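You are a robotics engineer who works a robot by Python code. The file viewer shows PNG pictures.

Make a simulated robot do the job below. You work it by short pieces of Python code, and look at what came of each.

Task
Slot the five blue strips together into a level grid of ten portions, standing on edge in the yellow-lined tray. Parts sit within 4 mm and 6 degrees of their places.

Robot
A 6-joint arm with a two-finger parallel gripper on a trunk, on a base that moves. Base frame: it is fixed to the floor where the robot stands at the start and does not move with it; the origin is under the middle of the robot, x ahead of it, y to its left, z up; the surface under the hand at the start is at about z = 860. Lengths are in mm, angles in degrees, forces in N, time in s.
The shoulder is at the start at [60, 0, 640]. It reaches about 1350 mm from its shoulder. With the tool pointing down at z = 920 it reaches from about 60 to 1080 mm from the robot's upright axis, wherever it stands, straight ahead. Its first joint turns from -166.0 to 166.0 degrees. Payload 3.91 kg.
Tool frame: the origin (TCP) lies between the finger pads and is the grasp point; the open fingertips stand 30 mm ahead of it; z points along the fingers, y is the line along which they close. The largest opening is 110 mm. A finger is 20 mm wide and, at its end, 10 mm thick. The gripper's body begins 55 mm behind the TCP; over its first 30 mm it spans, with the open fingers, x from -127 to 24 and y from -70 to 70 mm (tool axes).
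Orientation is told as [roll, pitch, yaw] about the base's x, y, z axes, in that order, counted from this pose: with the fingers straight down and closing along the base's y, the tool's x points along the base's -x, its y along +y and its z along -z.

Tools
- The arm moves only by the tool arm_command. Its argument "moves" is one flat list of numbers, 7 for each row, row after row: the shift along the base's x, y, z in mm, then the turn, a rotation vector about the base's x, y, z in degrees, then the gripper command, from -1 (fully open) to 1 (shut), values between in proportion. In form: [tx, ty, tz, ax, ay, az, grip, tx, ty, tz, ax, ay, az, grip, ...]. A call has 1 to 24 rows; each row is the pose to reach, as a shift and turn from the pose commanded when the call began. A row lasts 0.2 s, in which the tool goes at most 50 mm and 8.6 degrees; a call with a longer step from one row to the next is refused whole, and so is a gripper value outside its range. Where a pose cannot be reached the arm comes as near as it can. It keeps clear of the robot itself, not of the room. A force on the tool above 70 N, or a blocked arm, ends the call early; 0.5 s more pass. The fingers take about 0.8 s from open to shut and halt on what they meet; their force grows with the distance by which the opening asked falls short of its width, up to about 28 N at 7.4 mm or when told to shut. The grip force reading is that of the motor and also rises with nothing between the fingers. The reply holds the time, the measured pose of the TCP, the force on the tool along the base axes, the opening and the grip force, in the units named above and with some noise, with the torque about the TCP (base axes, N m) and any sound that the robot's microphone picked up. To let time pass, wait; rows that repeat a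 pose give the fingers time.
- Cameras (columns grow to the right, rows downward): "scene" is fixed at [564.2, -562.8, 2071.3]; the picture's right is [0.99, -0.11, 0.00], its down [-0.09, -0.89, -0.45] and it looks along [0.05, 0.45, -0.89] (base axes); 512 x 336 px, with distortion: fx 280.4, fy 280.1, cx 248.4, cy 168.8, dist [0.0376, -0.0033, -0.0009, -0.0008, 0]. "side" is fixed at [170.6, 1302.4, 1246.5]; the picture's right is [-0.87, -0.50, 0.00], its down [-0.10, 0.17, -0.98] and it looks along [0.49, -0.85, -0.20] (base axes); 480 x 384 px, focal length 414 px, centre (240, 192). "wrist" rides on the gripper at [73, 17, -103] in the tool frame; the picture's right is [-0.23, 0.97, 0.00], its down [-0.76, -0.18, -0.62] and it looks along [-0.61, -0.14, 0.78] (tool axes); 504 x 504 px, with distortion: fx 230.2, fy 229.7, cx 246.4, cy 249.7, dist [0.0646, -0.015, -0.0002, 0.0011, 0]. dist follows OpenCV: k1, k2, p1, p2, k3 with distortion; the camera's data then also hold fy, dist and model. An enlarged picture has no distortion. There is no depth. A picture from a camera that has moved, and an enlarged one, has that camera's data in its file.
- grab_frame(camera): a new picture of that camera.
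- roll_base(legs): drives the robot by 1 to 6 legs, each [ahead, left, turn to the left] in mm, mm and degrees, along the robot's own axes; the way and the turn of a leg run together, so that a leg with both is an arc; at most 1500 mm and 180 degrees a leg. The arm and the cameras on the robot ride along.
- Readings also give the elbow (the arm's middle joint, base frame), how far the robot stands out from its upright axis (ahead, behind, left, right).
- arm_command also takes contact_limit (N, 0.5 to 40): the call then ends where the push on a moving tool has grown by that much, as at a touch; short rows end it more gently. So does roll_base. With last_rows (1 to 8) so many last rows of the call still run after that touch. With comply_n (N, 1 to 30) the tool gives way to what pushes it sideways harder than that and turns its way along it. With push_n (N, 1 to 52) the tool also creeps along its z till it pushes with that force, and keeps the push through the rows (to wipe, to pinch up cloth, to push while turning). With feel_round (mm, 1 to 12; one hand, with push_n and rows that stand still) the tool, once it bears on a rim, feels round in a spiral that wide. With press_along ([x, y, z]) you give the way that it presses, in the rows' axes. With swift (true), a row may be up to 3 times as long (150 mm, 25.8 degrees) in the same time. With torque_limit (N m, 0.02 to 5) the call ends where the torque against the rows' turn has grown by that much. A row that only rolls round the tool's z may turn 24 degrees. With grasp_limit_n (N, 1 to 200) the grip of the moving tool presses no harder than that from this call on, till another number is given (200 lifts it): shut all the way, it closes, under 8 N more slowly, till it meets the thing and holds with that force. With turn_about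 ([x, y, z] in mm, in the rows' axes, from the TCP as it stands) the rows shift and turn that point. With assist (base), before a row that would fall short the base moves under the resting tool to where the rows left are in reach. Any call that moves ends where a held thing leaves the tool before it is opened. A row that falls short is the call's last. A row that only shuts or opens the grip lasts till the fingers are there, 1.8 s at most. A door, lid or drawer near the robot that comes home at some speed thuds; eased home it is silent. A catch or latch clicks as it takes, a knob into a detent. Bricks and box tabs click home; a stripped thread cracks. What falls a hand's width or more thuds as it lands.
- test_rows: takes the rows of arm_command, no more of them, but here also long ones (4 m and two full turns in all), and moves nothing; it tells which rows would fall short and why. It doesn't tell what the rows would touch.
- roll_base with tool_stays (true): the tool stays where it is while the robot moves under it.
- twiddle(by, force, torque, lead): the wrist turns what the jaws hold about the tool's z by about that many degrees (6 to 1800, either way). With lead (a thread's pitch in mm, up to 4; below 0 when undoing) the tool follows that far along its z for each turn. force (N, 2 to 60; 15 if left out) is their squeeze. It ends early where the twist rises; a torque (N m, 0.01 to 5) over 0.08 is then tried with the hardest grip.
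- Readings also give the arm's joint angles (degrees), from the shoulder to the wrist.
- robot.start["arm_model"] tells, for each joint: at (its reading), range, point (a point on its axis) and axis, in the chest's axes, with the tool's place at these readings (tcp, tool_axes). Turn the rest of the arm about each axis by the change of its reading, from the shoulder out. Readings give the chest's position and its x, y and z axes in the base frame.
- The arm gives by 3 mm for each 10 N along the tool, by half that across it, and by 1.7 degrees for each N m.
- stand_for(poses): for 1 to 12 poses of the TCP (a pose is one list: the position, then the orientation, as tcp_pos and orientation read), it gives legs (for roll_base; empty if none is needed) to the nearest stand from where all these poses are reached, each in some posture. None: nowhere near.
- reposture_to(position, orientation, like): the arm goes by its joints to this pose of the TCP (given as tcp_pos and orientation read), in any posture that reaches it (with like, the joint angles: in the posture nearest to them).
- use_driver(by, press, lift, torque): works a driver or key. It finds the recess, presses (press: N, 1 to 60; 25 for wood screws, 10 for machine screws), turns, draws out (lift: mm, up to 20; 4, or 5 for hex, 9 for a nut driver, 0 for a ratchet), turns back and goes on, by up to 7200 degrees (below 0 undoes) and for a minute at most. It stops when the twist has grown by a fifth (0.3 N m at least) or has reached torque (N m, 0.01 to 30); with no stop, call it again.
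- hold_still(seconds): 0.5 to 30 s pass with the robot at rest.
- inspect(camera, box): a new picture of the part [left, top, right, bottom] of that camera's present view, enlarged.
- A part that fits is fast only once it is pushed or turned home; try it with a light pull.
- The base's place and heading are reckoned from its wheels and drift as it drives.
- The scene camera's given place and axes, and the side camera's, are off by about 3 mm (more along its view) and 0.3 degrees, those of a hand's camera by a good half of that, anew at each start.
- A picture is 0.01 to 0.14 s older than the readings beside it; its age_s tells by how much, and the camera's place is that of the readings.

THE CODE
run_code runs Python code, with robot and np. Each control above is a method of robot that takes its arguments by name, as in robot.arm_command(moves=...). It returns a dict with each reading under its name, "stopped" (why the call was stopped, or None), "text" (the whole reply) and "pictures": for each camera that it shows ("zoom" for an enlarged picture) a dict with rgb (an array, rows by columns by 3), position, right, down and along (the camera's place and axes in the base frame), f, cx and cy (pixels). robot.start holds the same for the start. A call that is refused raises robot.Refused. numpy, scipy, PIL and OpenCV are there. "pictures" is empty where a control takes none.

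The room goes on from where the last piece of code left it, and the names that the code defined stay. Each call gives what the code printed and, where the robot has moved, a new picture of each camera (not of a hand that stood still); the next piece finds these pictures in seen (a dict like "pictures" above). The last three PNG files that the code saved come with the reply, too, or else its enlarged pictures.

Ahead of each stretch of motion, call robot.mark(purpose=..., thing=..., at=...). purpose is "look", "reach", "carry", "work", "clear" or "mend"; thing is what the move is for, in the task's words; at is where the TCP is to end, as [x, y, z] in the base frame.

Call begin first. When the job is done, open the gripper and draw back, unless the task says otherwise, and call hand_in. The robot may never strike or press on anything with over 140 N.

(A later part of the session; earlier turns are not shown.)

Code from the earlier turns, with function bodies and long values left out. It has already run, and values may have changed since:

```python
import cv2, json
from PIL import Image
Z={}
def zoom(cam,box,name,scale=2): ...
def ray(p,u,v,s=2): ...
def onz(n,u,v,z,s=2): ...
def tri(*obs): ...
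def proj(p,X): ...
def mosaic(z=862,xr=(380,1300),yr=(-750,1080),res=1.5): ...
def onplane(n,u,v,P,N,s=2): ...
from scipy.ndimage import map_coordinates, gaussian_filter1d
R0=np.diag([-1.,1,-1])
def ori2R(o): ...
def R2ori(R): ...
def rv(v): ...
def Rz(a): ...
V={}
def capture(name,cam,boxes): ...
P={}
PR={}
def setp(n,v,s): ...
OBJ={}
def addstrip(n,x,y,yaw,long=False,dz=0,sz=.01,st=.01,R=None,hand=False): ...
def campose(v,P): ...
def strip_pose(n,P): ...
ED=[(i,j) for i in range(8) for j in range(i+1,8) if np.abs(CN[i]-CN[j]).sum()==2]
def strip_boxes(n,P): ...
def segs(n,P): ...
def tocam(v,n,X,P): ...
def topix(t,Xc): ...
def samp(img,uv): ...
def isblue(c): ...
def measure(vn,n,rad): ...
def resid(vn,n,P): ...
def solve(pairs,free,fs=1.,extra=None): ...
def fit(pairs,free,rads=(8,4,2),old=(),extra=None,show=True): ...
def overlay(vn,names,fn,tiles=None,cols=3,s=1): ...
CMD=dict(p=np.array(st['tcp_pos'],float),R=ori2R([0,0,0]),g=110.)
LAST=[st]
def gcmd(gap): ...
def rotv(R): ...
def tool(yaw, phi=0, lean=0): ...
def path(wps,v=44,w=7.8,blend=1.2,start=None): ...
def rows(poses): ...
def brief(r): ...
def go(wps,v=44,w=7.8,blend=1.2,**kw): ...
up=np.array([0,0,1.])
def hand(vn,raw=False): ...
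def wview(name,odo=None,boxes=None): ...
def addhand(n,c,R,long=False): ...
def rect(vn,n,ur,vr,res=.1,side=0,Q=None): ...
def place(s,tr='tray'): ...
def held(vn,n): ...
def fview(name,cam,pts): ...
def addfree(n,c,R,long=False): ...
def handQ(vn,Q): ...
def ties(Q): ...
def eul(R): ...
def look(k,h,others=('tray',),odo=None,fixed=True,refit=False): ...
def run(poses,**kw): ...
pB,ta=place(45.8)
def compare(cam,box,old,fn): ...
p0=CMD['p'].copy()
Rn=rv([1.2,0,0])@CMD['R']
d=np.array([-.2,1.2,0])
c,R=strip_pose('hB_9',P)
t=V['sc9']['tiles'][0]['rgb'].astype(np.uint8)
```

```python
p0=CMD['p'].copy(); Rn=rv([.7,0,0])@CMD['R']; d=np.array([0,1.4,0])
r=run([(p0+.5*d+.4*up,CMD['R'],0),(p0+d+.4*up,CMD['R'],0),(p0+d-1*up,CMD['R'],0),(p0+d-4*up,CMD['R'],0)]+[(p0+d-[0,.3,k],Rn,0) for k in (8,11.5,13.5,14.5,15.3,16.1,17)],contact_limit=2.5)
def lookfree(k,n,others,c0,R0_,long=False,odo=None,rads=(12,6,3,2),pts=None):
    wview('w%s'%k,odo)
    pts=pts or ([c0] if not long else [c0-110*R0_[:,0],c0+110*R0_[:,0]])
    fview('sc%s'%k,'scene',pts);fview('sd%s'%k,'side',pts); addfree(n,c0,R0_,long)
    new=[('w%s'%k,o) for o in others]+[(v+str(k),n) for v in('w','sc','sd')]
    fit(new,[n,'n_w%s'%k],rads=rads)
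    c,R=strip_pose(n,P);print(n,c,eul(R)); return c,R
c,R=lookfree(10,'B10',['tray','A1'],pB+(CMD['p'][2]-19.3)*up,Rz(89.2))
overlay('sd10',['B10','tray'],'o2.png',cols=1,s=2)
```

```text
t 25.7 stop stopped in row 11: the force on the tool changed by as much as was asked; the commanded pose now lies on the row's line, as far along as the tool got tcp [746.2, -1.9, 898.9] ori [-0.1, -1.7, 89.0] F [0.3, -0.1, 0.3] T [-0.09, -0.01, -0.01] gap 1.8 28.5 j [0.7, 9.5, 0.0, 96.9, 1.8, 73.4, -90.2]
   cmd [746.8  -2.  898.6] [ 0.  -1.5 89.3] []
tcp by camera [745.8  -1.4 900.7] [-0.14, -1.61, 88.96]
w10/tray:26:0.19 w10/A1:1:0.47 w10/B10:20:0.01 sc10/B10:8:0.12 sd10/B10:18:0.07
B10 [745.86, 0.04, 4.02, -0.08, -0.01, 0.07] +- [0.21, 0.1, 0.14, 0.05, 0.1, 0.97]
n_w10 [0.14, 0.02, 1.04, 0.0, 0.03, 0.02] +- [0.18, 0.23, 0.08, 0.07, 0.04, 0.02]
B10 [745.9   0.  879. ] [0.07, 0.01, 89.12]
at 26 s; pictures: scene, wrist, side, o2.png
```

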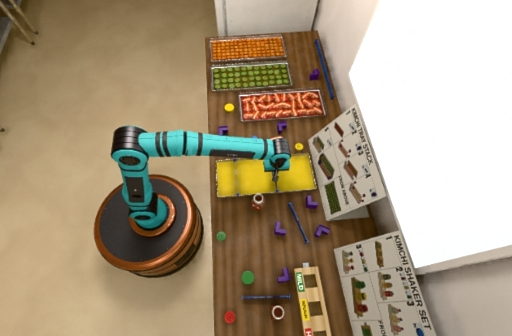

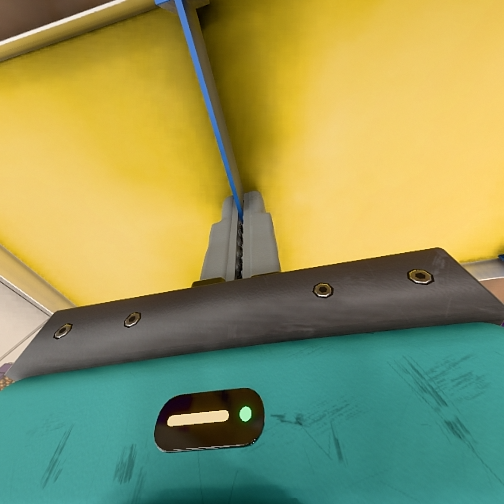

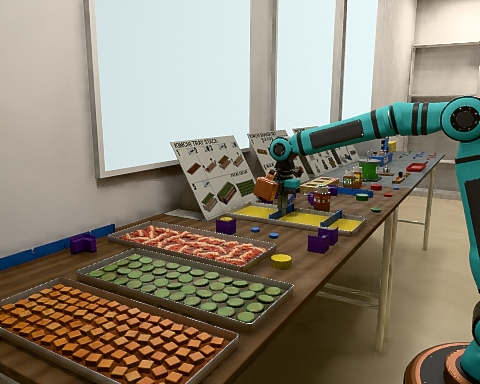

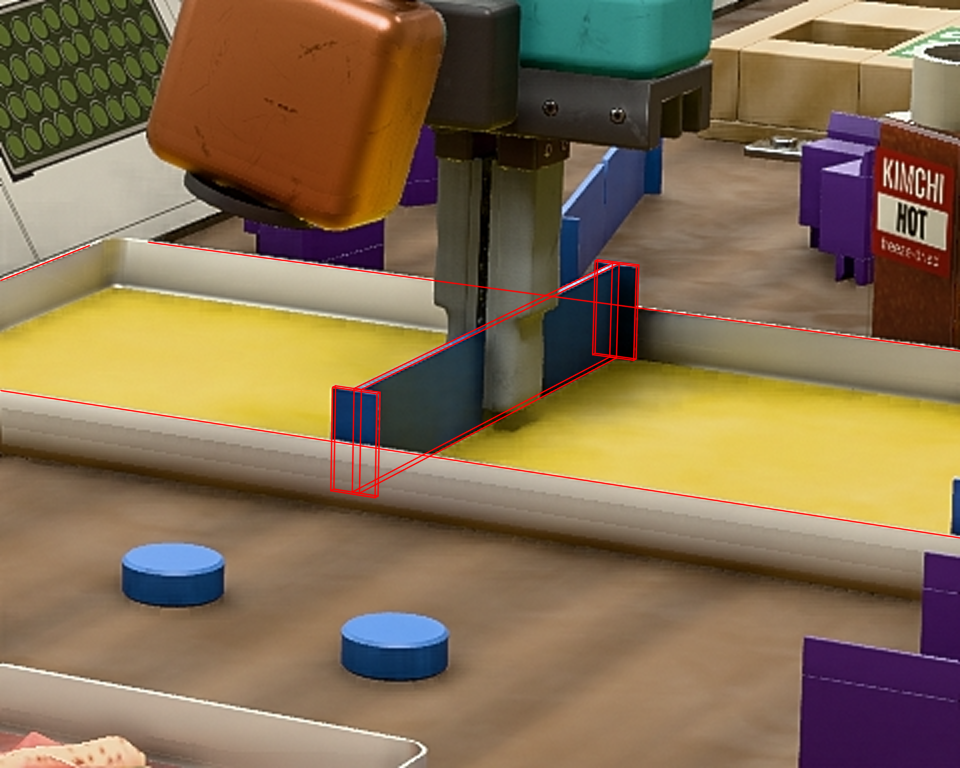

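```python
def armik(p,R,base):
    Q=Rz(base[2]); S=np.array([base[0],base[1],639.5])+Q@[60,0,0]
    W=p-205*R[:,2]; d=W-S; az=np.arctan2(d[1],d[0]); r=np.hypot(d[0],d[1]); D=np.hypot(r,d[2])
    l1=np.hypot(593.5,44.5); l2=np.hypot(548.5,45)
    if D>l1+l2-.5: return None
    el=np.arctan2(d[2],r)+np.arccos((l1**2+D*D-l2*l2)/(2*l1*D)); h=np.array([np.cos(az),np.sin(az),0])
    dirn=lambda e:np.cos(e)*h+np.sin(e)*up
    E=S+l1*dirn(el); e1=el+np.arctan2(44.5,593.5); K=S+178*dirn(e1)
    e2=np.arctan2((W-E)[2],(W-E)@h)-np.arctan2(45,548.5); f=dirn(e2); K2=W-372*f
    y=np.cross(up,h); n=np.cross(f,R[:,2]); j5=np.degrees(np.arctan2(np.linalg.norm(n),f@R[:,2])); n/=np.linalg.norm(n)
    j4=np.degrees(np.arctan2(np.cross(y,n)@f,y@n)); j6=np.degrees(np.arctan2(np.cross(n,R[:,1])@R[:,2],n@R[:,1]))
    return dict(S=S,K=K,E=E,K2=K2,W=W,n=n,y=y,j=np.array([base[2]-np.degrees(az),90-np.degrees(e1),np.degrees(e1-e2),j4,j5,j6]))
BASE=[1.8,.5,-.1]
k=armik(np.array(r['tcp_pos']),ori2R(r['orientation']),BASE); print(k['j'],r['joint angles'],k['E'],r['elbow'])
def boxpts(lo,hi,step=9):
    g=np.stack(np.meshgrid(*[np.linspace(a,b,max(2,int((b-a)/step)+1)) for a,b in zip(lo,hi)]),-1).reshape(-1,3)
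    return g[np.any((g==lo)|(g==hi),1)]
def gripper_pts(gap):
    h=gap/2
    return dict(fing=np.vstack([boxpts([-10,h,-70],[10,h+13,30]),boxpts([-10,-h-13,-70],[10,-h,30])]),
      body=boxpts([-26,-52,-105],[26,52,-62]),neck=boxpts([-30,-30,-165],[30,30,-105]),
      orange=np.vstack([boxpts([-127,-45,-120],[-80,45,-50]),boxpts([-100,-45,-150],[-30,45,-120])]),cam=boxpts([64,-2,-135],[105,42,-95]))
OBS=dict(hot=([618,-178,860],[684,-112,961]),mild=([648,-596,860],[702,-545,961]),
 p1=([708,-287,860],[760,-236,912]),p2=([866,-182,860],[918,-132,912]),p3=([878,-312,860],[945,-262,912]),p4=([692,-474,860],[742,-424,912]),
 p5=([497,158,860],[550,210,912]),p6=([497,238,860],[550,290,912]),p7=([802,230,860],[854,282,912]),p8=([1038,575,860],[1090,627,912]),
 rack=([760,-720,860],[862,-424,908]),gcap=([549,-467,860],[601,-415,882]),glid=([457,-283,860],[499,-241,870]),rlid=([470,-592,860],[513,-548,870]),
 ylid=([876,124,860],[918,166,870]),d1=([664,203,860],[696,235,872]),d2=([742,177,860],[772,207,872]),ycap=([538,393,860],[592,445,882]),
 tk=([620,316,860],[1082,514,883]),tc=([478,543,860],[940,740,883]),to=([480,772,860],[942,972,883]),
 win=([1156,-700,1030],[1300,434,2000]),wall=([1180,300,0],[1400,1300,2000]),
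 tabA=([440,-900,830],[1170,300,860]),tabB=([445,300,830],[1170,500,860]),tabC=([448,500,830],[1170,1000,860]))
for i in range(8):
    OBS['card%d'%i]=([944+i*20,-246,860],[1140,183,860+(i+1)*33]); OBS['cardb%d'%i]=([942+i*20,-800,860],[1140,-362,860+(i+1)*33])
OBS['ytray']=([470,-98,860],[930,100,880])
def seg(a,b,n=25): return a+np.linspace(0,1,n)[:,None]*(b-a)
def clearance(poses,base=None,held=None,skip=(),top=8,extra={}):
    res={};J=[]
    for i,(p,R,g) in enumerate(poses):
        b=(base[i] if np.ndim(base)==2 else base) if base is not None else BASE
        k=armik(p,R,b)
        if k is None: print('unreachable',i); continue
        J.append(k['j'])
        parts={n:(X@R.T+p,0) for n,X in gripper_pts(max(g,2)).items()}
        if held is not None: parts['held']=(held@R.T+p,0)
        parts.update(upper=(np.vstack([seg(k['S'],k['K']),seg(k['K'],k['E'],60)]),58),fore=(np.vstack([seg(k['E'],k['K2']),seg(k['K2'],k['W']+.15*(k['K2']-k['W']))]),52),elbow=(k['E'][None],75))
        an=np.linspace(0,6.28,20); e1=R[:,2];e2=np.cross(k['n'],e1)
        parts['wrist']=(np.vstack([k['W']+s*k['n']+46*(np.cos(an)[:,None]*e1+np.sin(an)[:,None]*e2) for s in(-52,0,52)]),0)
        for on,(lo,hi) in {**OBS,**extra}.items():
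            for pn,(X,rad) in parts.items():
                if (pn,on) in skip or on in skip: continue
                q=np.maximum(lo-X,X-hi); dd=(np.linalg.norm(np.maximum(q,0),axis=1)+np.minimum(q.max(1),0)).min()-rad
                if dd<res.get((pn,on),(1e9,))[0]: res[pn,on]=(dd,i)
    J=np.array(J); print('joints',J.min(0),J.max(0),'max step',np.abs(np.diff(J,axis=0)).max(0) if len(J)>1 else '')
    print('  ',[(a,b,round(v[0]),v[1]) for (a,b),v in sorted(res.items(),key=lambda x:x[1][0])[:top]])
print(P['L'])
for lean in(10,14,18):
    R=tool(P['L'][3]-180,0,lean); p=np.array([P['L'][0],P['L'][1],875])-23*R[:,2]; print(lean,R[:,2],p)
    for b in([70,560,0],[100,560,0],[130,560,0],[110,450,0]):
        print(b,end=' ');clearance([(p,R,26)],b,top=5)
p=zoom('side',[380,80,480,384],'o1')
im=np.array(Image.open('o1.png'))
for n in('S','K','E','K2'):
    q=proj(p,k[n])*2; cv2.circle(im,(int(q[0]),int(q[1])),4,(255,0,0),-1)
for X in seg(k['K'],k['E'],8):
    q=proj(p,X+[58,0,0])*2; cv2.circle(im,(int(q[0]),int(q[1])),2,(255,0,0),-1)
Image.fromarray(im).save('o1.png')
```

```text
[  0.6   9.8  96.7   1.8  73.4 -90.2] [0.7, 9.5, 0.0, 96.9, 1.8, 73.4, -90.2] [ 207.1   -1.4 1216.6] [202.9, -5.3, 1213.2]
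[1129.4  646.7   -0.    89.2    0.     0. ]
10 [ 0.2 -0.  -1. ] [1125.4  646.8  897.7]
[70, 560, 0] joints [-5.2 39.8 51.4 -1.1 78.8 96.1] [-5.2 39.8 51.4 -1.1 78.8 96.1] max step 
   [('fing', 'tabC', 4, 0), ('fing', 'p8', 12, 0), ('body', 'wall', 14, 0), ('orange', 'wall', 20, 0), ('fing', 'wall', 24, 0)]
[100, 560, 0] joints [-5.4 35.8 58.3 -1.1 75.9 96.3] [-5.4 35.8 58.3 -1.1 75.9 96.3] max step 
   [('fing', 'tabC', 4, 0), ('fing', 'p8', 12, 0), ('body', 'wall', 14, 0), ('orange', 'wall', 20, 0), ('fing', 'wall', 24, 0)]
[130, 560, 0] joints [-5.5 32.2 64.4 -1.1 73.5 96.6] [-5.5 32.2 64.4 -1.1 73.5 96.6] max step 
   [('fing', 'tabC', 4, 0), ('fing', 'p8', 12, 0), ('body', 'wall', 14, 0), ('orange', 'wall', 20, 0), ('fing', 'wall', 24, 0)]
[110, 450, 0] joints [-12.1  36.7  56.9  -2.3  76.7 103.2] [-12.1  36.7  56.9  -2.3  76.7 103.2] max step 
   [('fing', 'tabC', 4, 0), ('fing', 'p8', 12, 0), ('body', 'wall', 14, 0), ('upper', 'tabB', 17, 0), ('upper', 'tabC', 19, 0)]
14 [ 0.2 -0.  -1. ] [1123.8  646.8  897.3]
[70, 560, 0] joints [-5.3 37.7 55.5 -1.5 72.9 96.4] [-5.3 37.7 55.5 -1.5 72.9 96.4] max step 
   [('fing', 'tabC', 2, 0), ('fing', 'p8', 11, 0), ('body', 'wall', 20, 0), ('fing', 'wall', 24, 0), ('orange', 'p8', 24, 0)]
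[100, 560, 0] joints [-5.5 33.9 61.9 -1.6 70.3 96.6] [-5.5 33.9 61.9 -1.6 70.3 96.6] max step 
   [('fing', 'tabC', 2, 0), ('fing', 'p8', 11, 0), ('body', 'wall', 20, 0), ('fing', 'wall', 24, 0), ('orange', 'p8', 24, 0)]
[130, 560, 0] joints [-5.6 30.4 67.6 -1.7 68.  96.9] [-5.6 30.4 67.6 -1.7 68.  96.9] max step 
   [('fing', 'tabC', 2, 0), ('fing', 'p8', 11, 0), ('body', 'wall', 20, 0), ('fing', 'wall', 24, 0), ('orange', 'p8', 24, 0)]
[110, 450, 0] joints [-12.3  34.8  60.4  -3.3  71.1 103.8] [-12.3  34.8  60.4  -3.3  71.1 103.8] max step 
   [('fing', 'tabC', 2, 0), ('fing', 'p8', 11, 0), ('body', 'wall', 20, 0), ('fing', 'wall', 24, 0), ('orange', 'p8', 24, 0)]
18 [ 0.3 -0.  -1. ] [1122.2  646.8  896.9]
[70, 560, 0] joints [-5.4 35.7 59.3 -2.1 67.1 96.7] [-5.4 35.7 59.3 -2.1 67.1 96.7] max step 
   [('fing', 'tabC', 0, 0), ('fing', 'p8', 10, 0), ('orange', 'p8', 20, 0), ('fing', 'wall', 24, 0), ('body', 'wall', 27, 0)]
[100, 560, 0] joints [-5.6 32.1 65.3 -2.2 64.7 97. ] [-5.6 32.1 65.3 -2.2 64.7 97. ] max step 
   [('fing', 'tabC', 0, 0), ('fing', 'p8', 10, 0), ('orange', 'p8', 20, 0), ('fing', 'wall', 24, 0), ('body', 'wall', 27, 0)]
[130, 560, 0] joints [-5.8 28.8 70.7 -2.3 62.6 97.3] [-5.8 28.8 70.7 -2.3 62.6 97.3] max step 
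   [('fing', 'tabC', 0, 0), ('fing', 'p8', 10, 0), ('orange', 'p8', 20, 0), ('fing', 'wall', 24, 0), ('body', 'wall', 27, 0)]
[110, 450, 0] joints [-12.5  33.   63.9  -4.5  65.6 104.6] [-12.5  33.   63.9  -4.5  65.6 104.6] max step 
   [('fing', 'tabC', 0, 0), ('fing', 'p8', 10, 0), ('orange', 'p8', 20, 0), ('fing', 'wall', 24, 0), ('body', 'wall', 27, 0)]
o1 1.26 times; it has an f, cx and cy of its own (384, 480, 3) 523.1 176.8 141.5
at 26 s; pictures: o1.png
```

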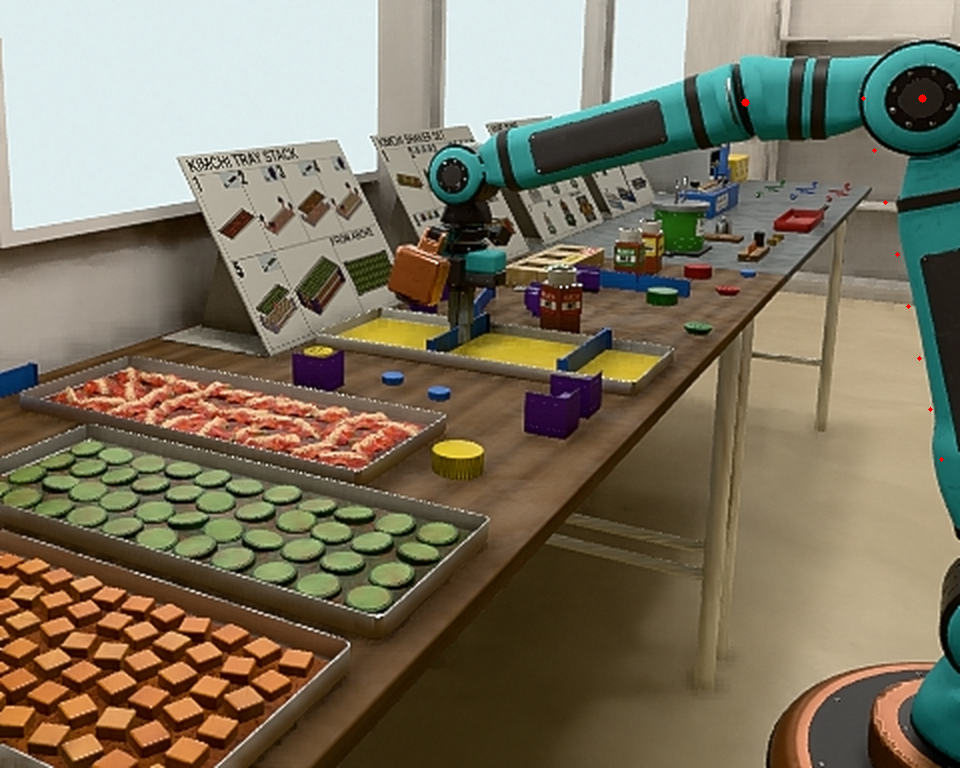

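```python
addstrip('B1',745.86,0.04,89.12,dz=4,sz=2)
RL=tool(P['L'][3],0,-12); gL=np.array([P['L'][0],P['L'][1],875])-25*RL[:,2]; print(RL[:,2],gL)
p0=CMD['p'].copy();Rn=CMD['R']
drive=np.array([110,540,0.])
pre=np.array([880,100,1000.])
clearance([(gL,RL,24)],np.array(BASE)+drive,top=8)
clearance([(pre+f*drive,RL,24) for f in np.linspace(0,1,20)],[np.array(BASE)+f*drive for f in np.linspace(0,1,20)])
robot.mark(purpose='clear',thing='second short blue strip',at=p0.tolist())
run([(p0,Rn,16)])
robot.mark(purpose='reach',thing='long blue strip',at=gL.tolist())
ps=path([(p0+55*up,Rn,24),(pre,RL,24)],blend=.7); clearance(ps,skip=('ytray',))
r=run(ps)
r=robot.roll_base(legs=[[110,540,0]]); LAST.append(r); print(r['text'])
```

```text
[ 0.2 -0.  -1. ] [1124.2  646.8  899.5]
joints [ -6.8  33.6  62.   -1.6  72.5 -82.2] [ -6.8  33.6  62.   -1.6  72.5 -82.2] max step 
   [('fing', 'tabC', 5, 0), ('fing', 'p8', 12, 0), ('body', 'wall', 18, 0), ('orange', 'wall', 20, 0), ('fing', 'wall', 25, 0), ('upper', 'tabC', 33, 0), ('body', 'p8', 37, 0), ('upper', 'tc', 42, 0)]
joints [ -7.5  18.6  74.7  -1.8  74.8 -81.6] [ -7.5  18.6  74.7  -1.8  74.8 -81.6] max step [0. 0. 0. 0. 0. 0.]
   [('fing', 'card2', 57, 4), ('fing', 'card1', 61, 3), ('fing', 'p7', 62, 4), ('fing', 'p8', 66, 19), ('fing', 'card3', 73, 4), ('fing', 'tk', 82, 8), ('fing', 'tc', 83, 15), ('fing', 'card0', 84, 3)]
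t 26.3 stop None tcp [746.1, -1.8, 898.5] ori [0.0, -1.7, 89.0] F [-0.6, 0.7, -0.2] T [0.02, -0.02, 0.01] gap 16.6 0.1 j [0.7, 9.5, 0.0, 96.9, 1.7, 73.4, -90.2]
   cmd [746.8  -2.  898.6] [ 0.  -1.5 89.3] ['mean force: [0.42, 0.14, 0.43]']
joints [ -7.5   9.6  74.7  -1.8  74.8 -90.3] [  0.5  18.6  95.1   1.5  78.2 -81.6] max step [1.9 2.4 4.2 1.  2.9 2. ]
   [('fing', 'tabA', 26, 0), ('cam', 'hot', 52, 0), ('fing', 'card1', 73, 6), ('fing', 'card2', 75, 6), ('body', 'hot', 85, 0), ('fing', 'card0', 89, 6), ('fing', 'card3', 93, 6), ('fing', 'ylid', 97, 6)]
t 28.3 stop None tcp [878.2, 99.2, 1000.8] ori [-11.8, -0.1, 89.0] F [1.4, 0.3, 0.0] T [-0.02, 0.02, -0.02] gap 23.5 0.0 j [-7.4, 18.2, 0.0, 74.8, -1.6, 75.1, -81.4]
   cmd [ 880.  100. 1000.] [-12.   -0.   89.2] []
time_s: 31.5
tcp_pos: [991.3, 659.7, 1001.9]
orientation: [-11.8, -0.1, 89.1]
wrist_force: [0.4, 0.4, -0.1]
torque: [0.01, -0.03, 0.03]
finger_gap: 23.5
grasp_force: 0.0
joint angles: [-7.4, 18.2, 0.0, 74.7, -1.6, 75.1, -81.4]
elbow: [400.5, 584.7, 1190.2]
robot x, y, heading: [111.4, 557.4, 0.1]
stands out: [924.0, 305.0, 305.0, 305.0]
chest position: [176.0, 555.2, 638.6]
chest axes: [[1.0, 0.0018, -0.0045], [-0.0018, 1.0, -0.0003], [0.0045, 0.0003, 1.0]]
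at 32 s; pictures: scene, wrist, side
```

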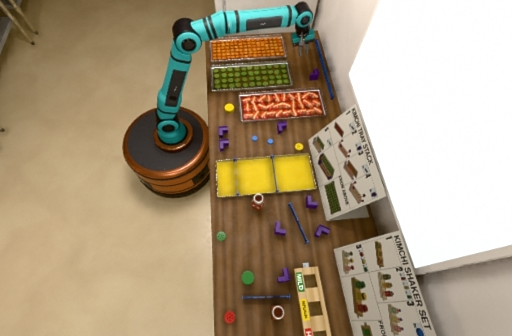

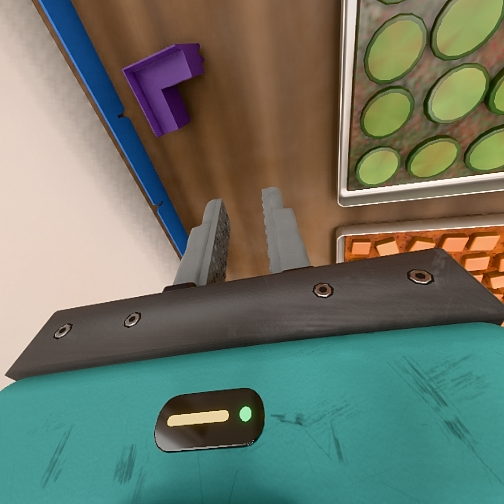

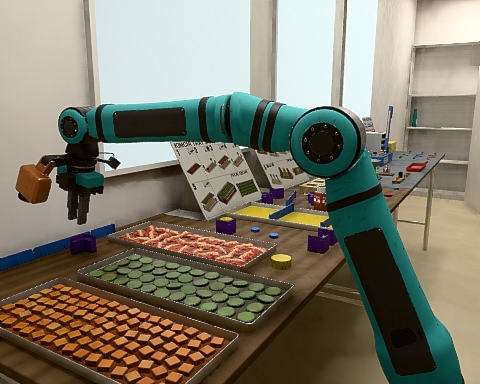

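```python
def prism(poly,h):
    poly=np.array(poly,float);n=len(poly)
    X=np.vstack([np.c_[poly[:,0],np.full(n,s*h),poly[:,1]] for s in(-1,1)])
    E=[(i,(i+1)%n) for i in range(n)]+[(n+i,n+(i+1)%n) for i in range(n)]+[(i,n+i) for i in range(n)]
    return X[np.array(E)]
setp('pitch',[90.2],.3)
def strip_parts(n,P):
    s=P['shape'];o=OBJ[n];hl=(s[1] if o['long'] else s[0])/2;H=s[2]/2;pt=P['pitch'][0]
    if not o.get('slots'): return list(strip_boxes(n,P)[:,np.array(ED)])
    parts=[prism([[k*hl,-H],[k*hl,H],[k*(hl-s[5]),H],[k*(hl-s[5]),-H]],s[4]/2) for k in(-1,1)]
    for sg,sl in ((1,[-1.5*pt,.5*pt] if o['long'] else [0]),(-1,[-.5*pt,1.5*pt] if o['long'] else [])):
        e=[None]+sl+[None]
        for a,b in zip(e,e[1:]):
            l=[[-hl+s[5],0],[-hl+s[5],H]] if a is None else [[a+1.3,0],[a+1.3,H-4.8],[a+4.3,H]]
            r=[[hl-s[5],H],[hl-s[5],0]] if b is None else [[b-4.3,H],[b-1.3,H-4.8],[b-1.3,0]]
            parts.append(prism(np.array(l+r)*[1,sg],s[3]/2))
    c,R=strip_pose(n,P)
    return [p@R.T+c for p in parts]
def segs(n,P):
    if n.startswith('tray'):
        x,y,z,a,hl,hw=P[n]; m=14
        S=np.array([[[-hl+m,hw,0],[hl-m,hw,0]],[[-hl+m,-hw,0],[hl-m,-hw,0]],[[hl,-hw+m,0],[hl,hw-m,0]],[[-hl,-hw+m,0],[-hl,hw-m,0]]])
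        return S@Rz(a).T+[x,y,z]
    return np.concatenate(strip_parts(n,P))
def measure(vn,n,rad):
    v=V[vn];S=tocam(v,n,segs(n,P),P);out=[]
    ds=np.arange(-rad-3,rad+3.01,.25)
    for t in v['tiles']:
        img=t['rgb'].astype(np.float32);H,W=img.shape[:2]
        if not n.startswith('tray'):
            hulls=[]
            for b in strip_parts(n,P):
                b=tocam(v,n,b,P)
                pts=(b[:,:1]+np.linspace(0,1,21)[None,:,None]*(b[:,1:]-b[:,:1])).reshape(-1,3); pts=pts[pts[:,2]>15]
                if len(pts)>2: hulls.append(cv2.convexHull(topix(t,pts).astype(np.float32)))
        for i,(a,b) in enumerate(S):
            X=a+np.linspace(0,1,600)[:,None]*(b-a); X=X[X[:,2]>20]
            if len(X)<2: continue
            uv=topix(t,X); uv=uv[(uv[:,0]>8)&(uv[:,0]<W-8)&(uv[:,1]>8)&(uv[:,1]<H-8)]
            if len(uv)<2: continue
            d=uv[-1]-uv[0];l=np.linalg.norm(d)
            if l<7: continue
            d/=l;nr=np.array([-d[1],d[0]])
            k=int(np.clip(l/5,2,14))
            for s in np.linspace(2.5,l-2.5,k):
                q=uv[0]+d*s
                if n.startswith('tray'):
                    c=np.mean([samp(img,q+e*d+ds[:,None]*nr) for e in (-2,-1,0,1,2)],0)
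                    g=-gaussian_filter1d(c[:,2]*.7+c[:,1]*.3,4.5,order=2)*20
                    j=12+np.argmax(g[12:-12])
                    if g[j]<9 or j in(12,len(g)-13) or c[j].min()<110: continue
                    m=q+ds[j]*nr
                else:
                    ins=[any(cv2.pointPolygonTest(h,tuple(map(float,q+e*nr)),False)>0 for h in hulls) for e in (-.4,.4,-2.5,2.5)]
                    if ins[0]==ins[1]: continue
                    if (ins[0] and ins[3]) or (ins[1] and ins[2]): continue
                    no=nr if ins[0] else -nr
                    c=np.mean([samp(img,q+e*d+ds[:,None]*no) for e in (-1,0,1)],0)
                    g=-gaussian_filter1d(c[:,2]-c[:,0],3,order=1)*4
                    j=12+np.argmax(g[12:-12])
                    ci,co=c[j-6],c[j+9]
                    grey=(co[2]<.45*co[0]) and (co[1]>.72*co[0]) and ci.max()<.8*co[0] and rad<=4
                    if g[j]<12 or j in(12,len(g)-13) or not (isblue(ci) or grey) or isblue(co) or co[2]>co[0]+8 or co.max()<v.get('dark',45): continue
                    m=q+ds[j]*no
                out.append([i,(m[0]-t['cx'])/t['f'],(m[1]-t['cy'])/t['f'],t['f']])
    return np.array(out).reshape(-1,4)
def after_drive(r):
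    global BASE
    nb=list(r['robot x, y, heading']); Q=Rz(nb[2]-BASE[2])
    CMD['p']=Q@(CMD['p']-[BASE[0],BASE[1],0])+[nb[0],nb[1],0]; CMD['R']=Q@CMD['R']; BASE=nb; print('cmd',CMD['p'],R2ori(CMD['R']))
after_drive(r)
setp('odo1',[0,0,0],[15,15,.5])
wview('w11','odo1')
addstrip('Ls',P['L'][0],P['L'][1],P['L'][3],True); OBJ['Ls']['slots']=True
overlay('w11',['Ls'],'o2.png')
Image.fromarray(rect('w11','Ls',(-100,230),(-40,40),.25,side=1.1).astype(np.uint8)).save('o1.png')
```

```text
cmd [ 989.2  660.  1000. ] [-12.    0.   89.4]
tcp by camera [ 991.4  661.7 1002.1] [-11.81, -0.19, 89.08]
at 32 s; pictures: o2.png, o1.png
```

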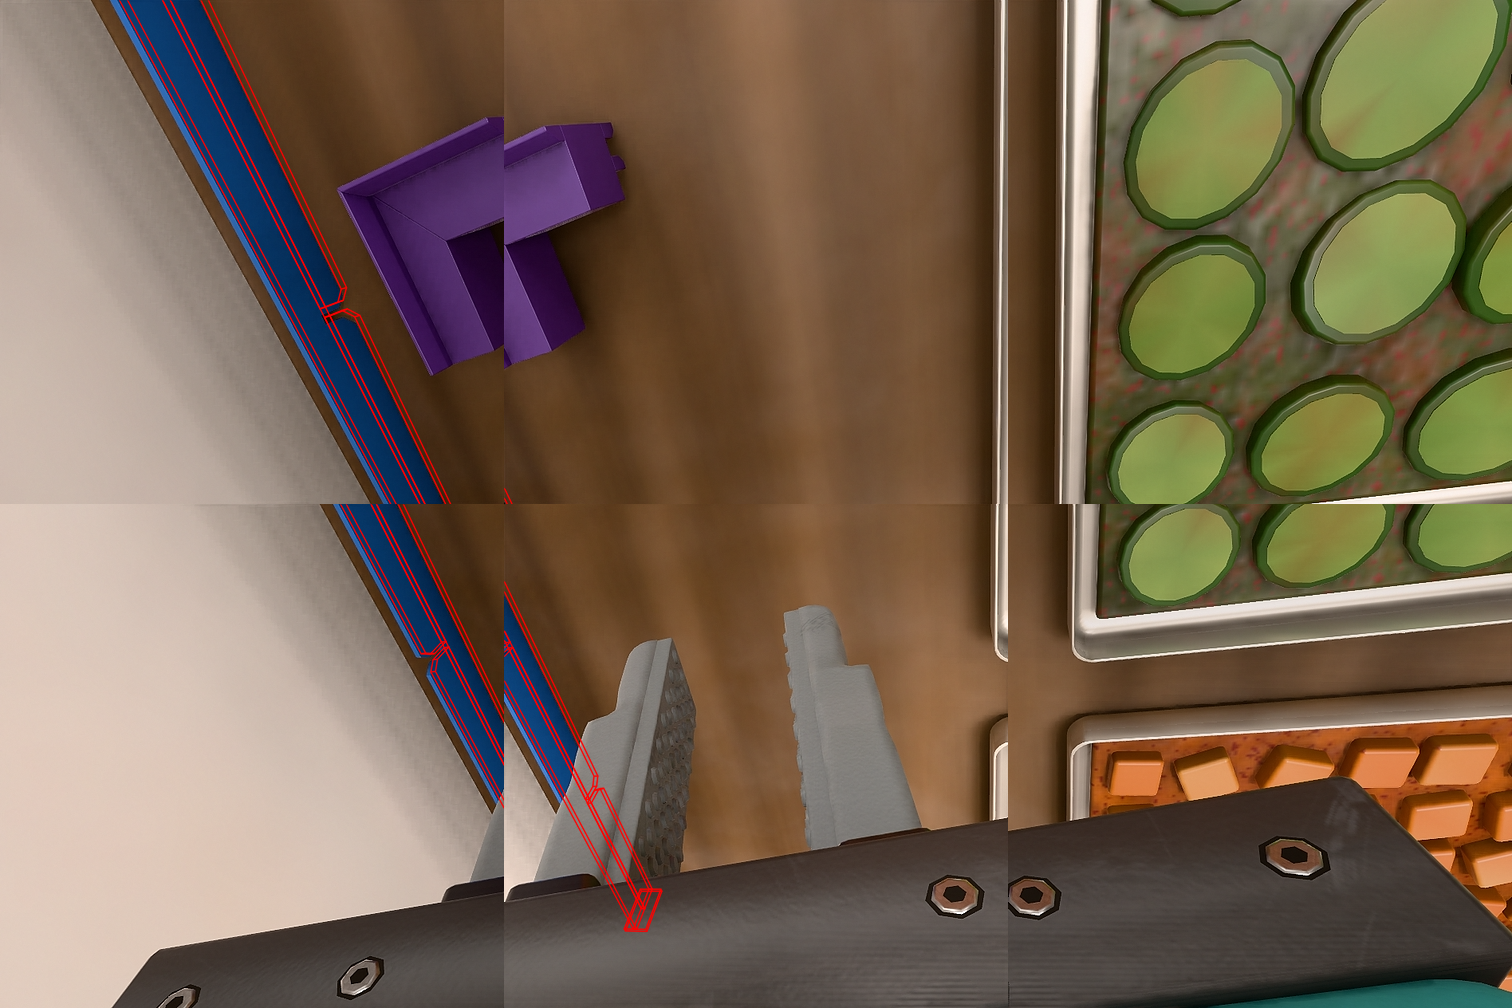

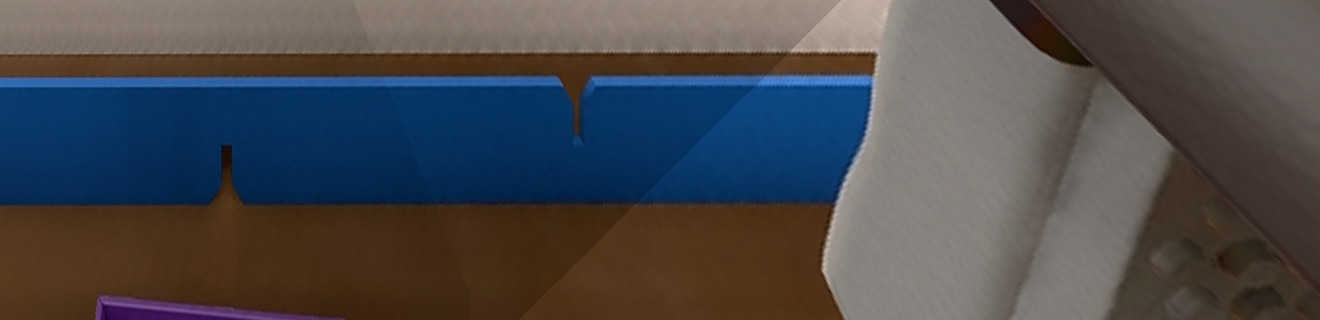

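```python
fit([('w11','Ls')],['odo1','n_w11'],rads=(16,8,4,2))
def toodo(X,R,o): 
    o=P[o];Q=Rz(-o[2]); return Q@(X-[o[0],o[1],0]),Q@R
gLo,RLo=toodo(gL,RL,'odo1'); hp,hR=hand('w11'); print(gLo,R2ori(RLo),hp)
bias=toodo(hp,hR,'odo1')[0]-CMD['p']; print('bias',bias)
gLc=gLo-[1.5,1.2,1.0]
robot.mark(purpose='reach',thing='long blue strip',at=gLo.tolist())
ps=path([(gLc-75*RLo[:,2],RLo,24),(gLc-36*RLo[:,2],RLo,24)],v=36,blend=.7); clearance(ps)
r=run(ps)
wview('w12','odo1')
fit([('w12','Ls')],['odo1','n_w11','n_w12'],rads=(16,8,4,2),old=[('w11','Ls')])
hp,hR=hand('w12'); print(hp,R2ori(hR),'strip centre in tool',hR.T@(strip_pose('Ls',P)[0]-hp))
overlay('w12',['Ls'],'o1.png'); zoom('side',[0,100,200,280],'o2')
```

```text
w11/Ls:119:0.01
odo1 [-2.19, -4.9, 0.15] +- [1.28, 2.08, 0.1]
n_w11 [-0.13, 0.44, -0.5, -0.03, -0.03, -0.02] +- [0.49, 0.42, 0.39, 0.08, 0.07, 0.07]
[1128.1  648.7  899.5] [-12.    0.   89.1] [ 987.6  659.4 1002.8]
bias [2.2 1.7 2.8]
joints [ -7.2  20.2  58.6  -1.7  75.1 -83.1] [ -5.6  32.9  72.9  -1.4  78.4 -81.8] max step [0.5 3.7 5.  0.1 1.8 0.5]
   [('fing', 'p8', 14, 4), ('body', 'wall', 23, 5), ('orange', 'wall', 25, 5), ('fing', 'wall', 30, 5), ('upper', 'tabC', 38, 5), ('fing', 'tabC', 39, 5), ('upper', 'tc', 47, 5), ('wrist', 'wall', 53, 5)]
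t 33.2 stop None tcp [1121.7, 645.1, 937.1] ori [-11.9, -0.2, 88.6] F [0.3, 1.3, -0.5] T [0.02, 0.01, 0.0] gap 23.5 0.0 j [-5.6, 32.3, 0.0, 59.6, -1.3, 75.9, -82.7]
   cmd [1119.1  647.6  933.7] [-12.    0.   89.1] []
tcp by camera [1117.8  644.9  938. ] [-12.0, -0.12, 88.7]
w12/Ls:83:0.02
odo1 [-1.93, -3.82, 0.16] +- [0.81, 1.36, 0.07]
n_w11 [-0.18, -0.1, -0.98, 0.05, -0.06, 0.01] +- [0.4, 0.36, 0.34, 0.06, 0.06, 0.06]
n_w12 [0.03, 0.65, 0.35, -0.01, 0.08, 0.08] +- [0.39, 0.35, 0.33, 0.07, 0.06, 0.06]
[1118.   646.9  938.2] [-11.9  -0.2  88.7] strip centre in tool [ 0.1  1.9 64.2]
o2 2.13 times; it has an f, cx and cy of its own (384, 480, 3) 883.4 512.0 196.3
at 33 s; pictures: scene, wrist, side, o1.png, o2.png
```

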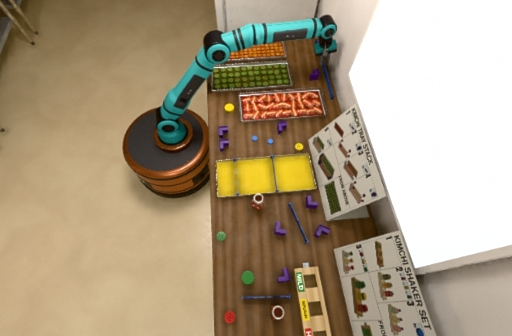

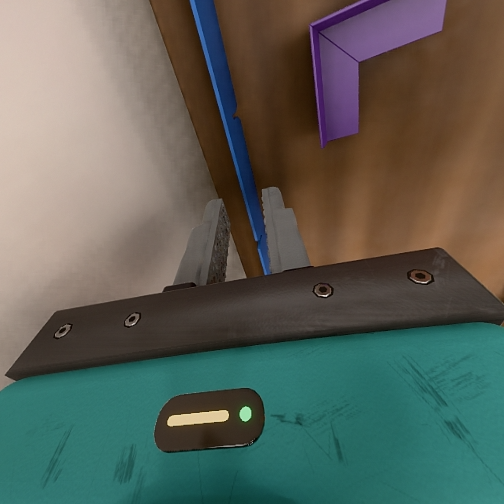

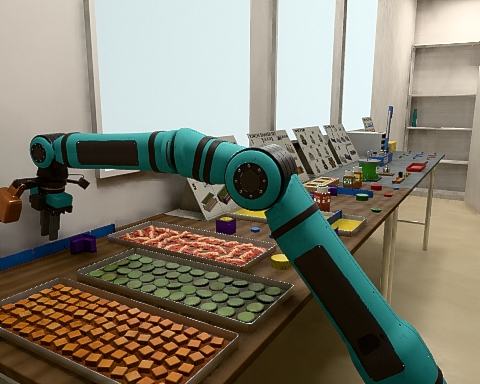

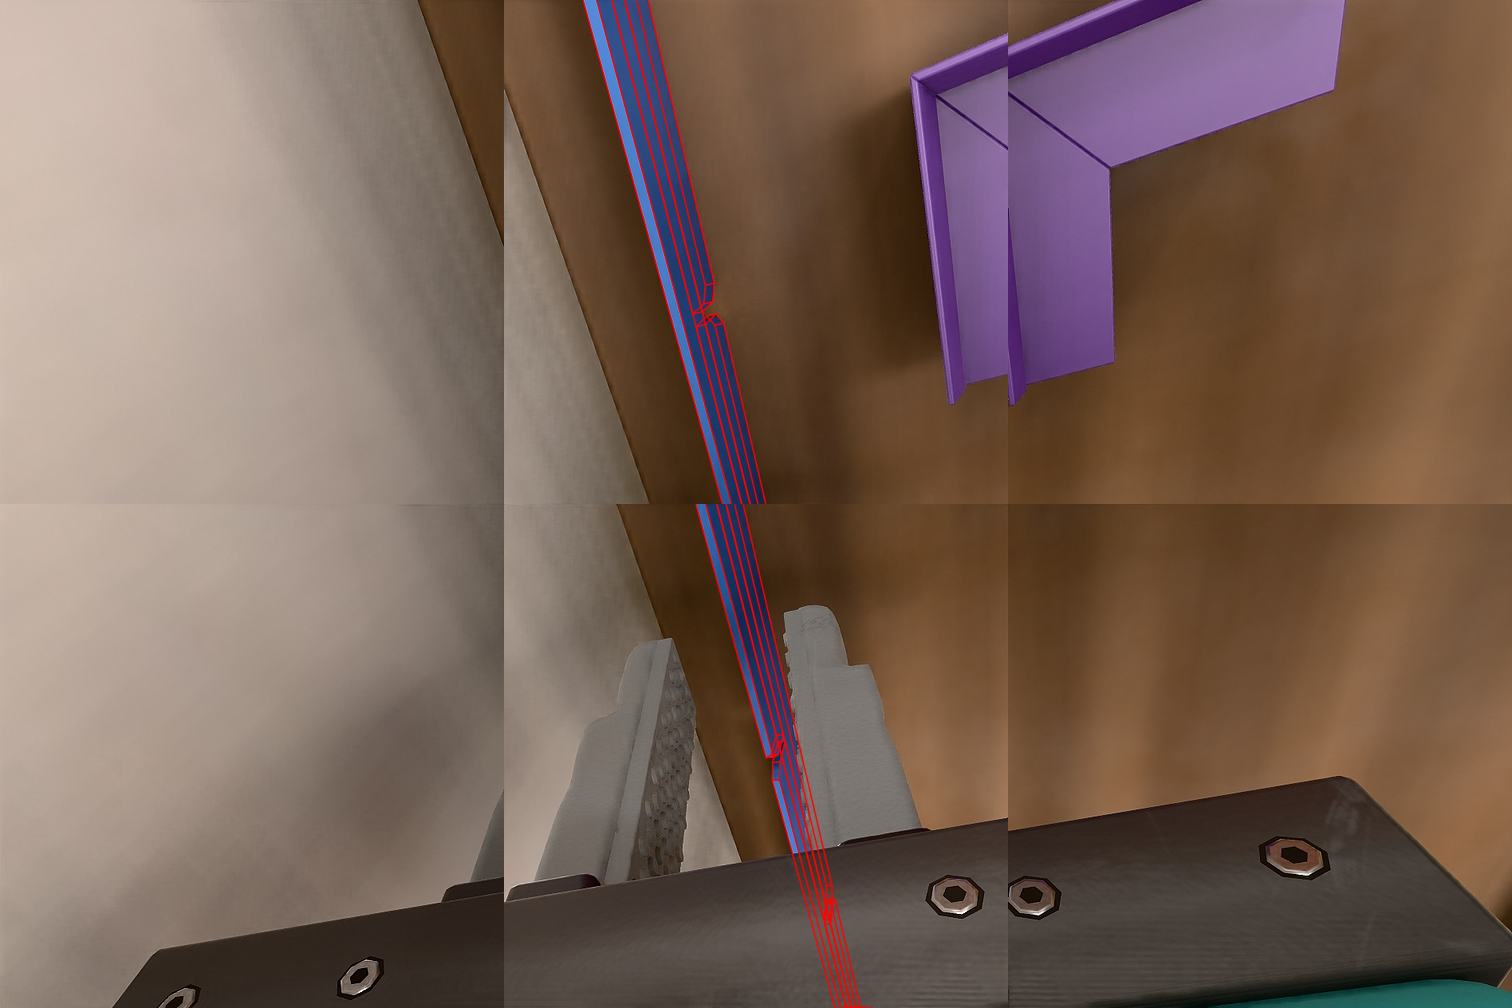

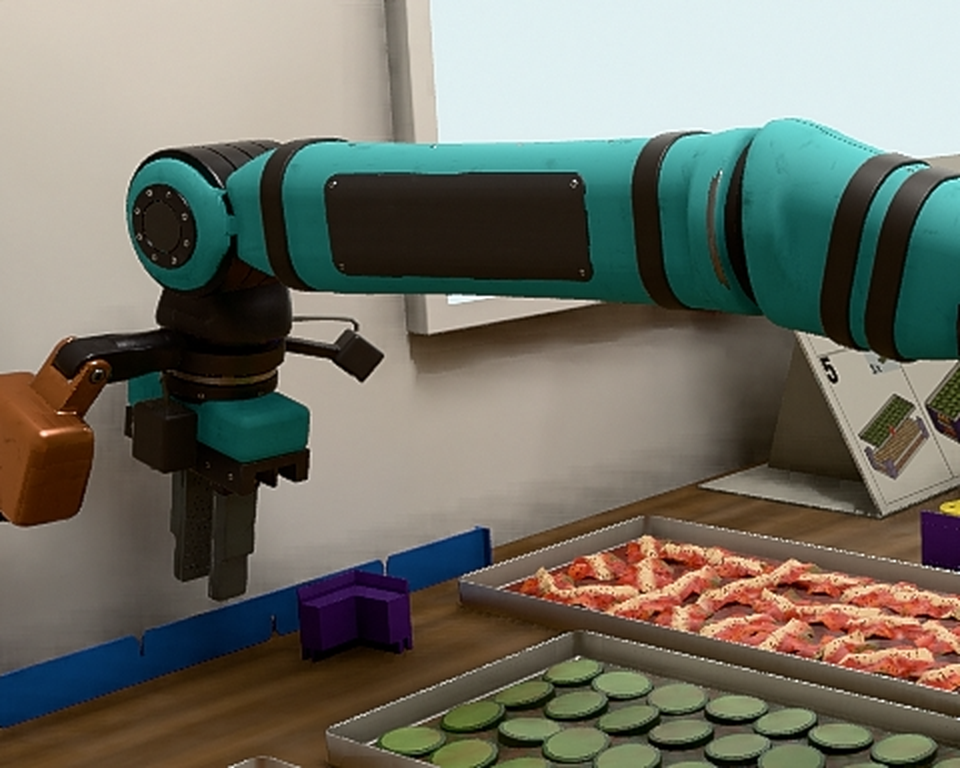

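```python
p0=CMD['p'].copy(); Rn=Rz(.4)@CMD['R']; tgt=p0+CMD['R']@[0,4.2,39.5]
ps=path([(tgt,Rn,18)],v=18); ps.append((tgt,Rn,0))
r=run(ps)
wview('w13','odo1'); addhand('hL',[0,0,23],R0.copy(),True); OBJ['hL']['slots']=True
fit([('w13','hL')],['hL'],rads=(12,6,3,2))
c,R=held('w13','hL'); print(c,eul(R))
fview('sc13','scene',[c-110*R[:,0],c+110*R[:,0]]);fview('sd13','side',[c-130*R[:,0],c+50*R[:,0]]); addfree('L13',c,R,True); OBJ['L13']['slots']=True
fit([('sc13','L13'),('sd13','L13')],['L13']); c,R=strip_pose('L13',P); print(c,eul(R))
overlay('w13',['hL'],'o1.png',tiles=[0,1,4]); overlay('sd13',['L13'],'o2.png',cols=2)
```

```text
t 34.8 stop None tcp [1124.4, 646.5, 896.6] ori [-11.8, -0.1, 89.1] F [0.4, 0.0, 0.7] T [0.04, 0.02, 0.0] gap 1.2 28.4 j [-5.5, 32.7, 0.0, 63.2, -1.3, 72.0, -83.2]
   cmd [1123.2  647.6  894.2] [-12.    0.   89.5] []
tcp by camera [1120.9  646.8  898.6] [-11.75, -0.1, 89.18]
w13/hL:21:0.04
hL [-0.01, -0.07, 21.2, -0.01, -0.01, 0.15] +- [3.0, 0.22, 1.37, 0.13, 0.15, 0.8]
[1125.3  646.8  877.9] [-11.75, 0.04, 89.16]
sc13/L13:41:0.02 sd13/L13:100:0.03
L13 [1125.93, 646.78, 1.04, 0.07, 0.02, 0.15] +- [0.18, 0.12, 0.08, 0.05, 0.03, 0.24]
[1125.9  646.8  876. ] [-11.59, 0.02, 89.23]
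at 35 s; pictures: scene, wrist, side, o1.png, o2.png
```

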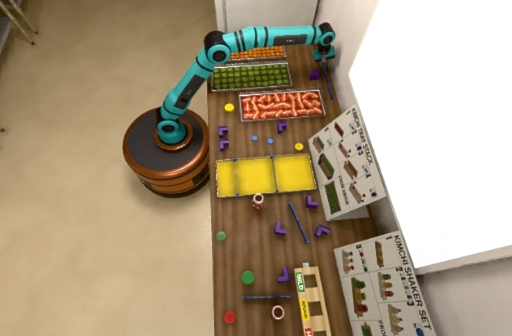

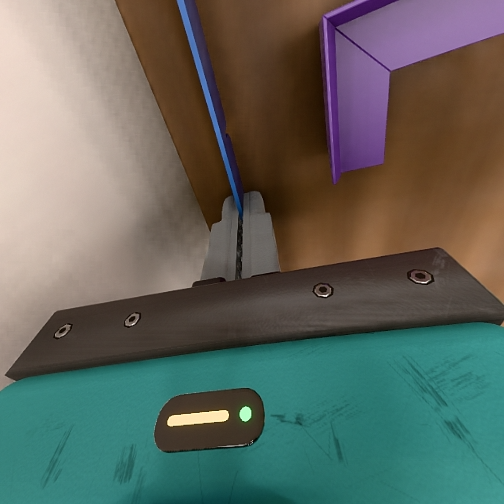

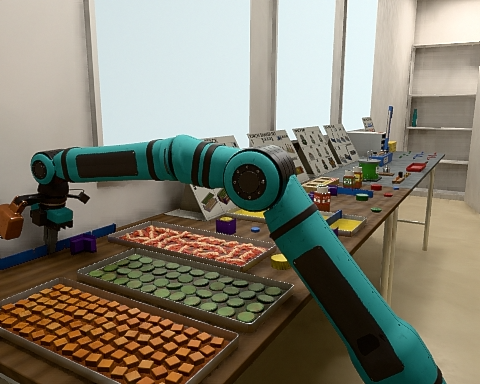

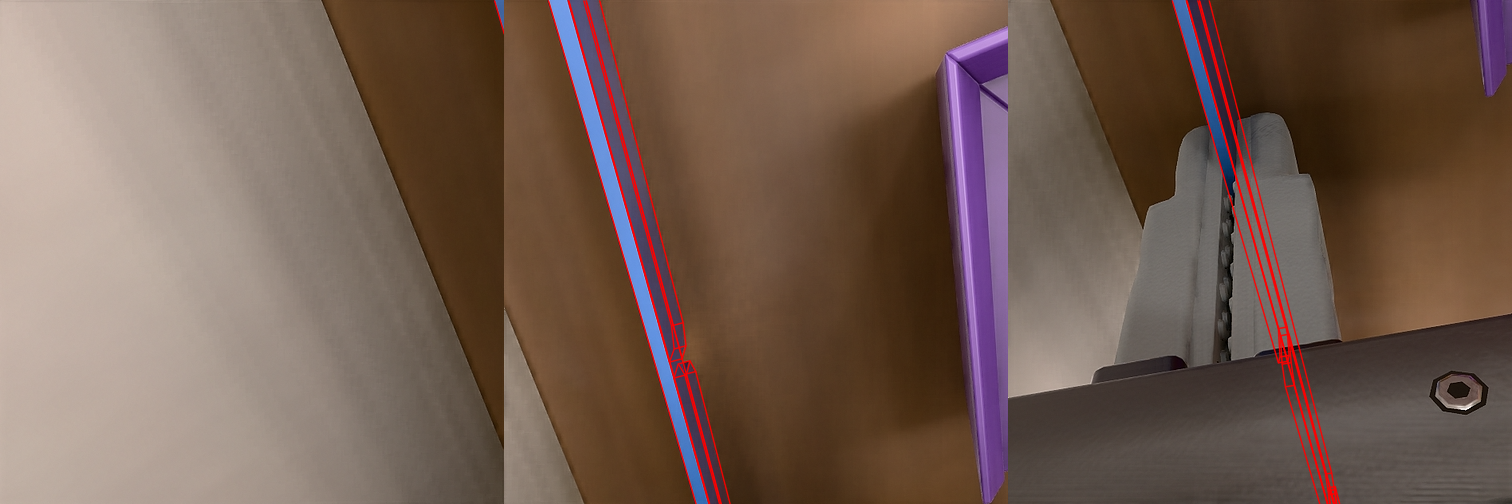

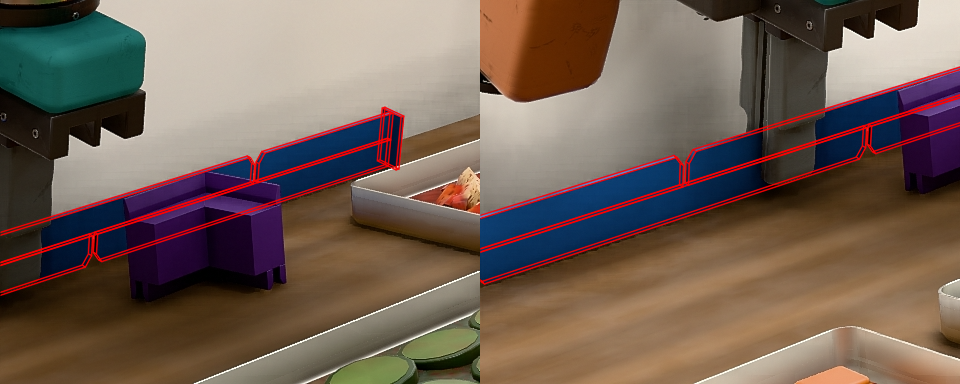

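```python
P['hL'][2]=22.5
def heldpts(n):
    s=P['shape'];hl=(s[1] if OBJ[n]['long'] else s[0])/2; c,R=strip_pose(n,P)
    return boxpts([-hl,-7,-15],[hl,7,15])@R.T+c
p0=CMD['p'].copy();Rn=CMD['R']; RT=tool(179.1)
car=np.array([795,810,1015.]); drive=np.array([-101,-830,0.])
ps=path([(p0+[-4,0,78],Rn,0),(p0+[-50,10,110],tool(94,0,-10),0),(car,RT,0)],v=42,blend=.7); clearance(ps,held=heldpts('hL'))
clearance([(car+f*drive,RT,0) for f in np.linspace(0,1.05,30)],[np.array(BASE)+f*drive for f in np.linspace(0,1.05,30)],held=heldpts('hL'))
t=robot.test_rows(moves=rows(ps)); print(t['text'])
robot.mark(purpose='carry',thing='long blue strip',at=[700,1,902])
r=run(ps)
if not r['stopped']:
    r=robot.roll_base(legs=[[-101,-830,0]]); LAST.append(r); print(r['text']); after_drive(r)
```

```text
joints [ -21.9    7.6   56.5   -1.3   73.5 -157.1] [ -5.6  33.2  87.3   1.2  85.1 -83.5] max step [1.9 2.9 4.  0.6 4.1 6.5]
   [('held', 'tabC', 14, 0), ('held', 'tabB', 15, 0), ('body', 'wall', 20, 0), ('fing', 'tabC', 20, 0), ('fing', 'p8', 21, 0), ('orange', 'wall', 23, 0), ('held', 'p8', 26, 0), ('upper', 'tabC', 36, 0)]
joints [ -21.9    7.6   87.3   -0.    85.1 -157.1] [ -21.9    7.6   87.3    0.    85.1 -157.1] max step [0. 0. 0. 0. 0. 0.]
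   [('fing', 'hot', 44, 29), ('held', 'card2', 46, 20), ('held', 'hot', 47, 29), ('held', 'card1', 57, 21), ('held', 'card3', 61, 20), ('held', 'p6', 65, 18), ('held', 'p5', 65, 20), ('held', 'p7', 66, 18)]
every row is in reach
t 38.6 stop None tcp [799.4, 809.1, 1016.8] ori [0.2, -0.3, 178.8] F [-0.8, -0.1, -0.7] T [-0.02, -0.04, -0.02] gap 1.2 27.8 j [-21.9, 7.5, 0.0, 87.0, -0.1, 85.7, -156.9]
   cmd [ 795.  810. 1015.] [  0.    0.  179.1] []
time_s: 43.1
tcp_pos: [700.0, -52.5, 1017.1]
orientation: [0.1, -0.5, 178.6]
wrist_force: [-0.5, 0.1, 0.9]
torque: [-0.01, 0.02, 0.01]
finger_gap: 1.2
grasp_force: 27.9
joint angles: [-21.9, 7.5, 0.0, 87.0, 0.0, 85.8, -156.8]
elbow: [188.0, -255.9, 1221.5]
robot x, y, heading: [12.0, -300.5, -0.3]
stands out: [788.0, 305.0, 310.0, 305.0]
chest position: [72.8, -300.5, 639.2]
chest axes: [[1.0, -0.0023, -0.0035], [0.0023, 1.0, -0.0011], [0.0035, 0.0011, 1.0]]
cmd [ 697.3  -52.7 1015. ] [  0.    0.  178.7]
at 43 s; pictures: scene, wrist, side
```

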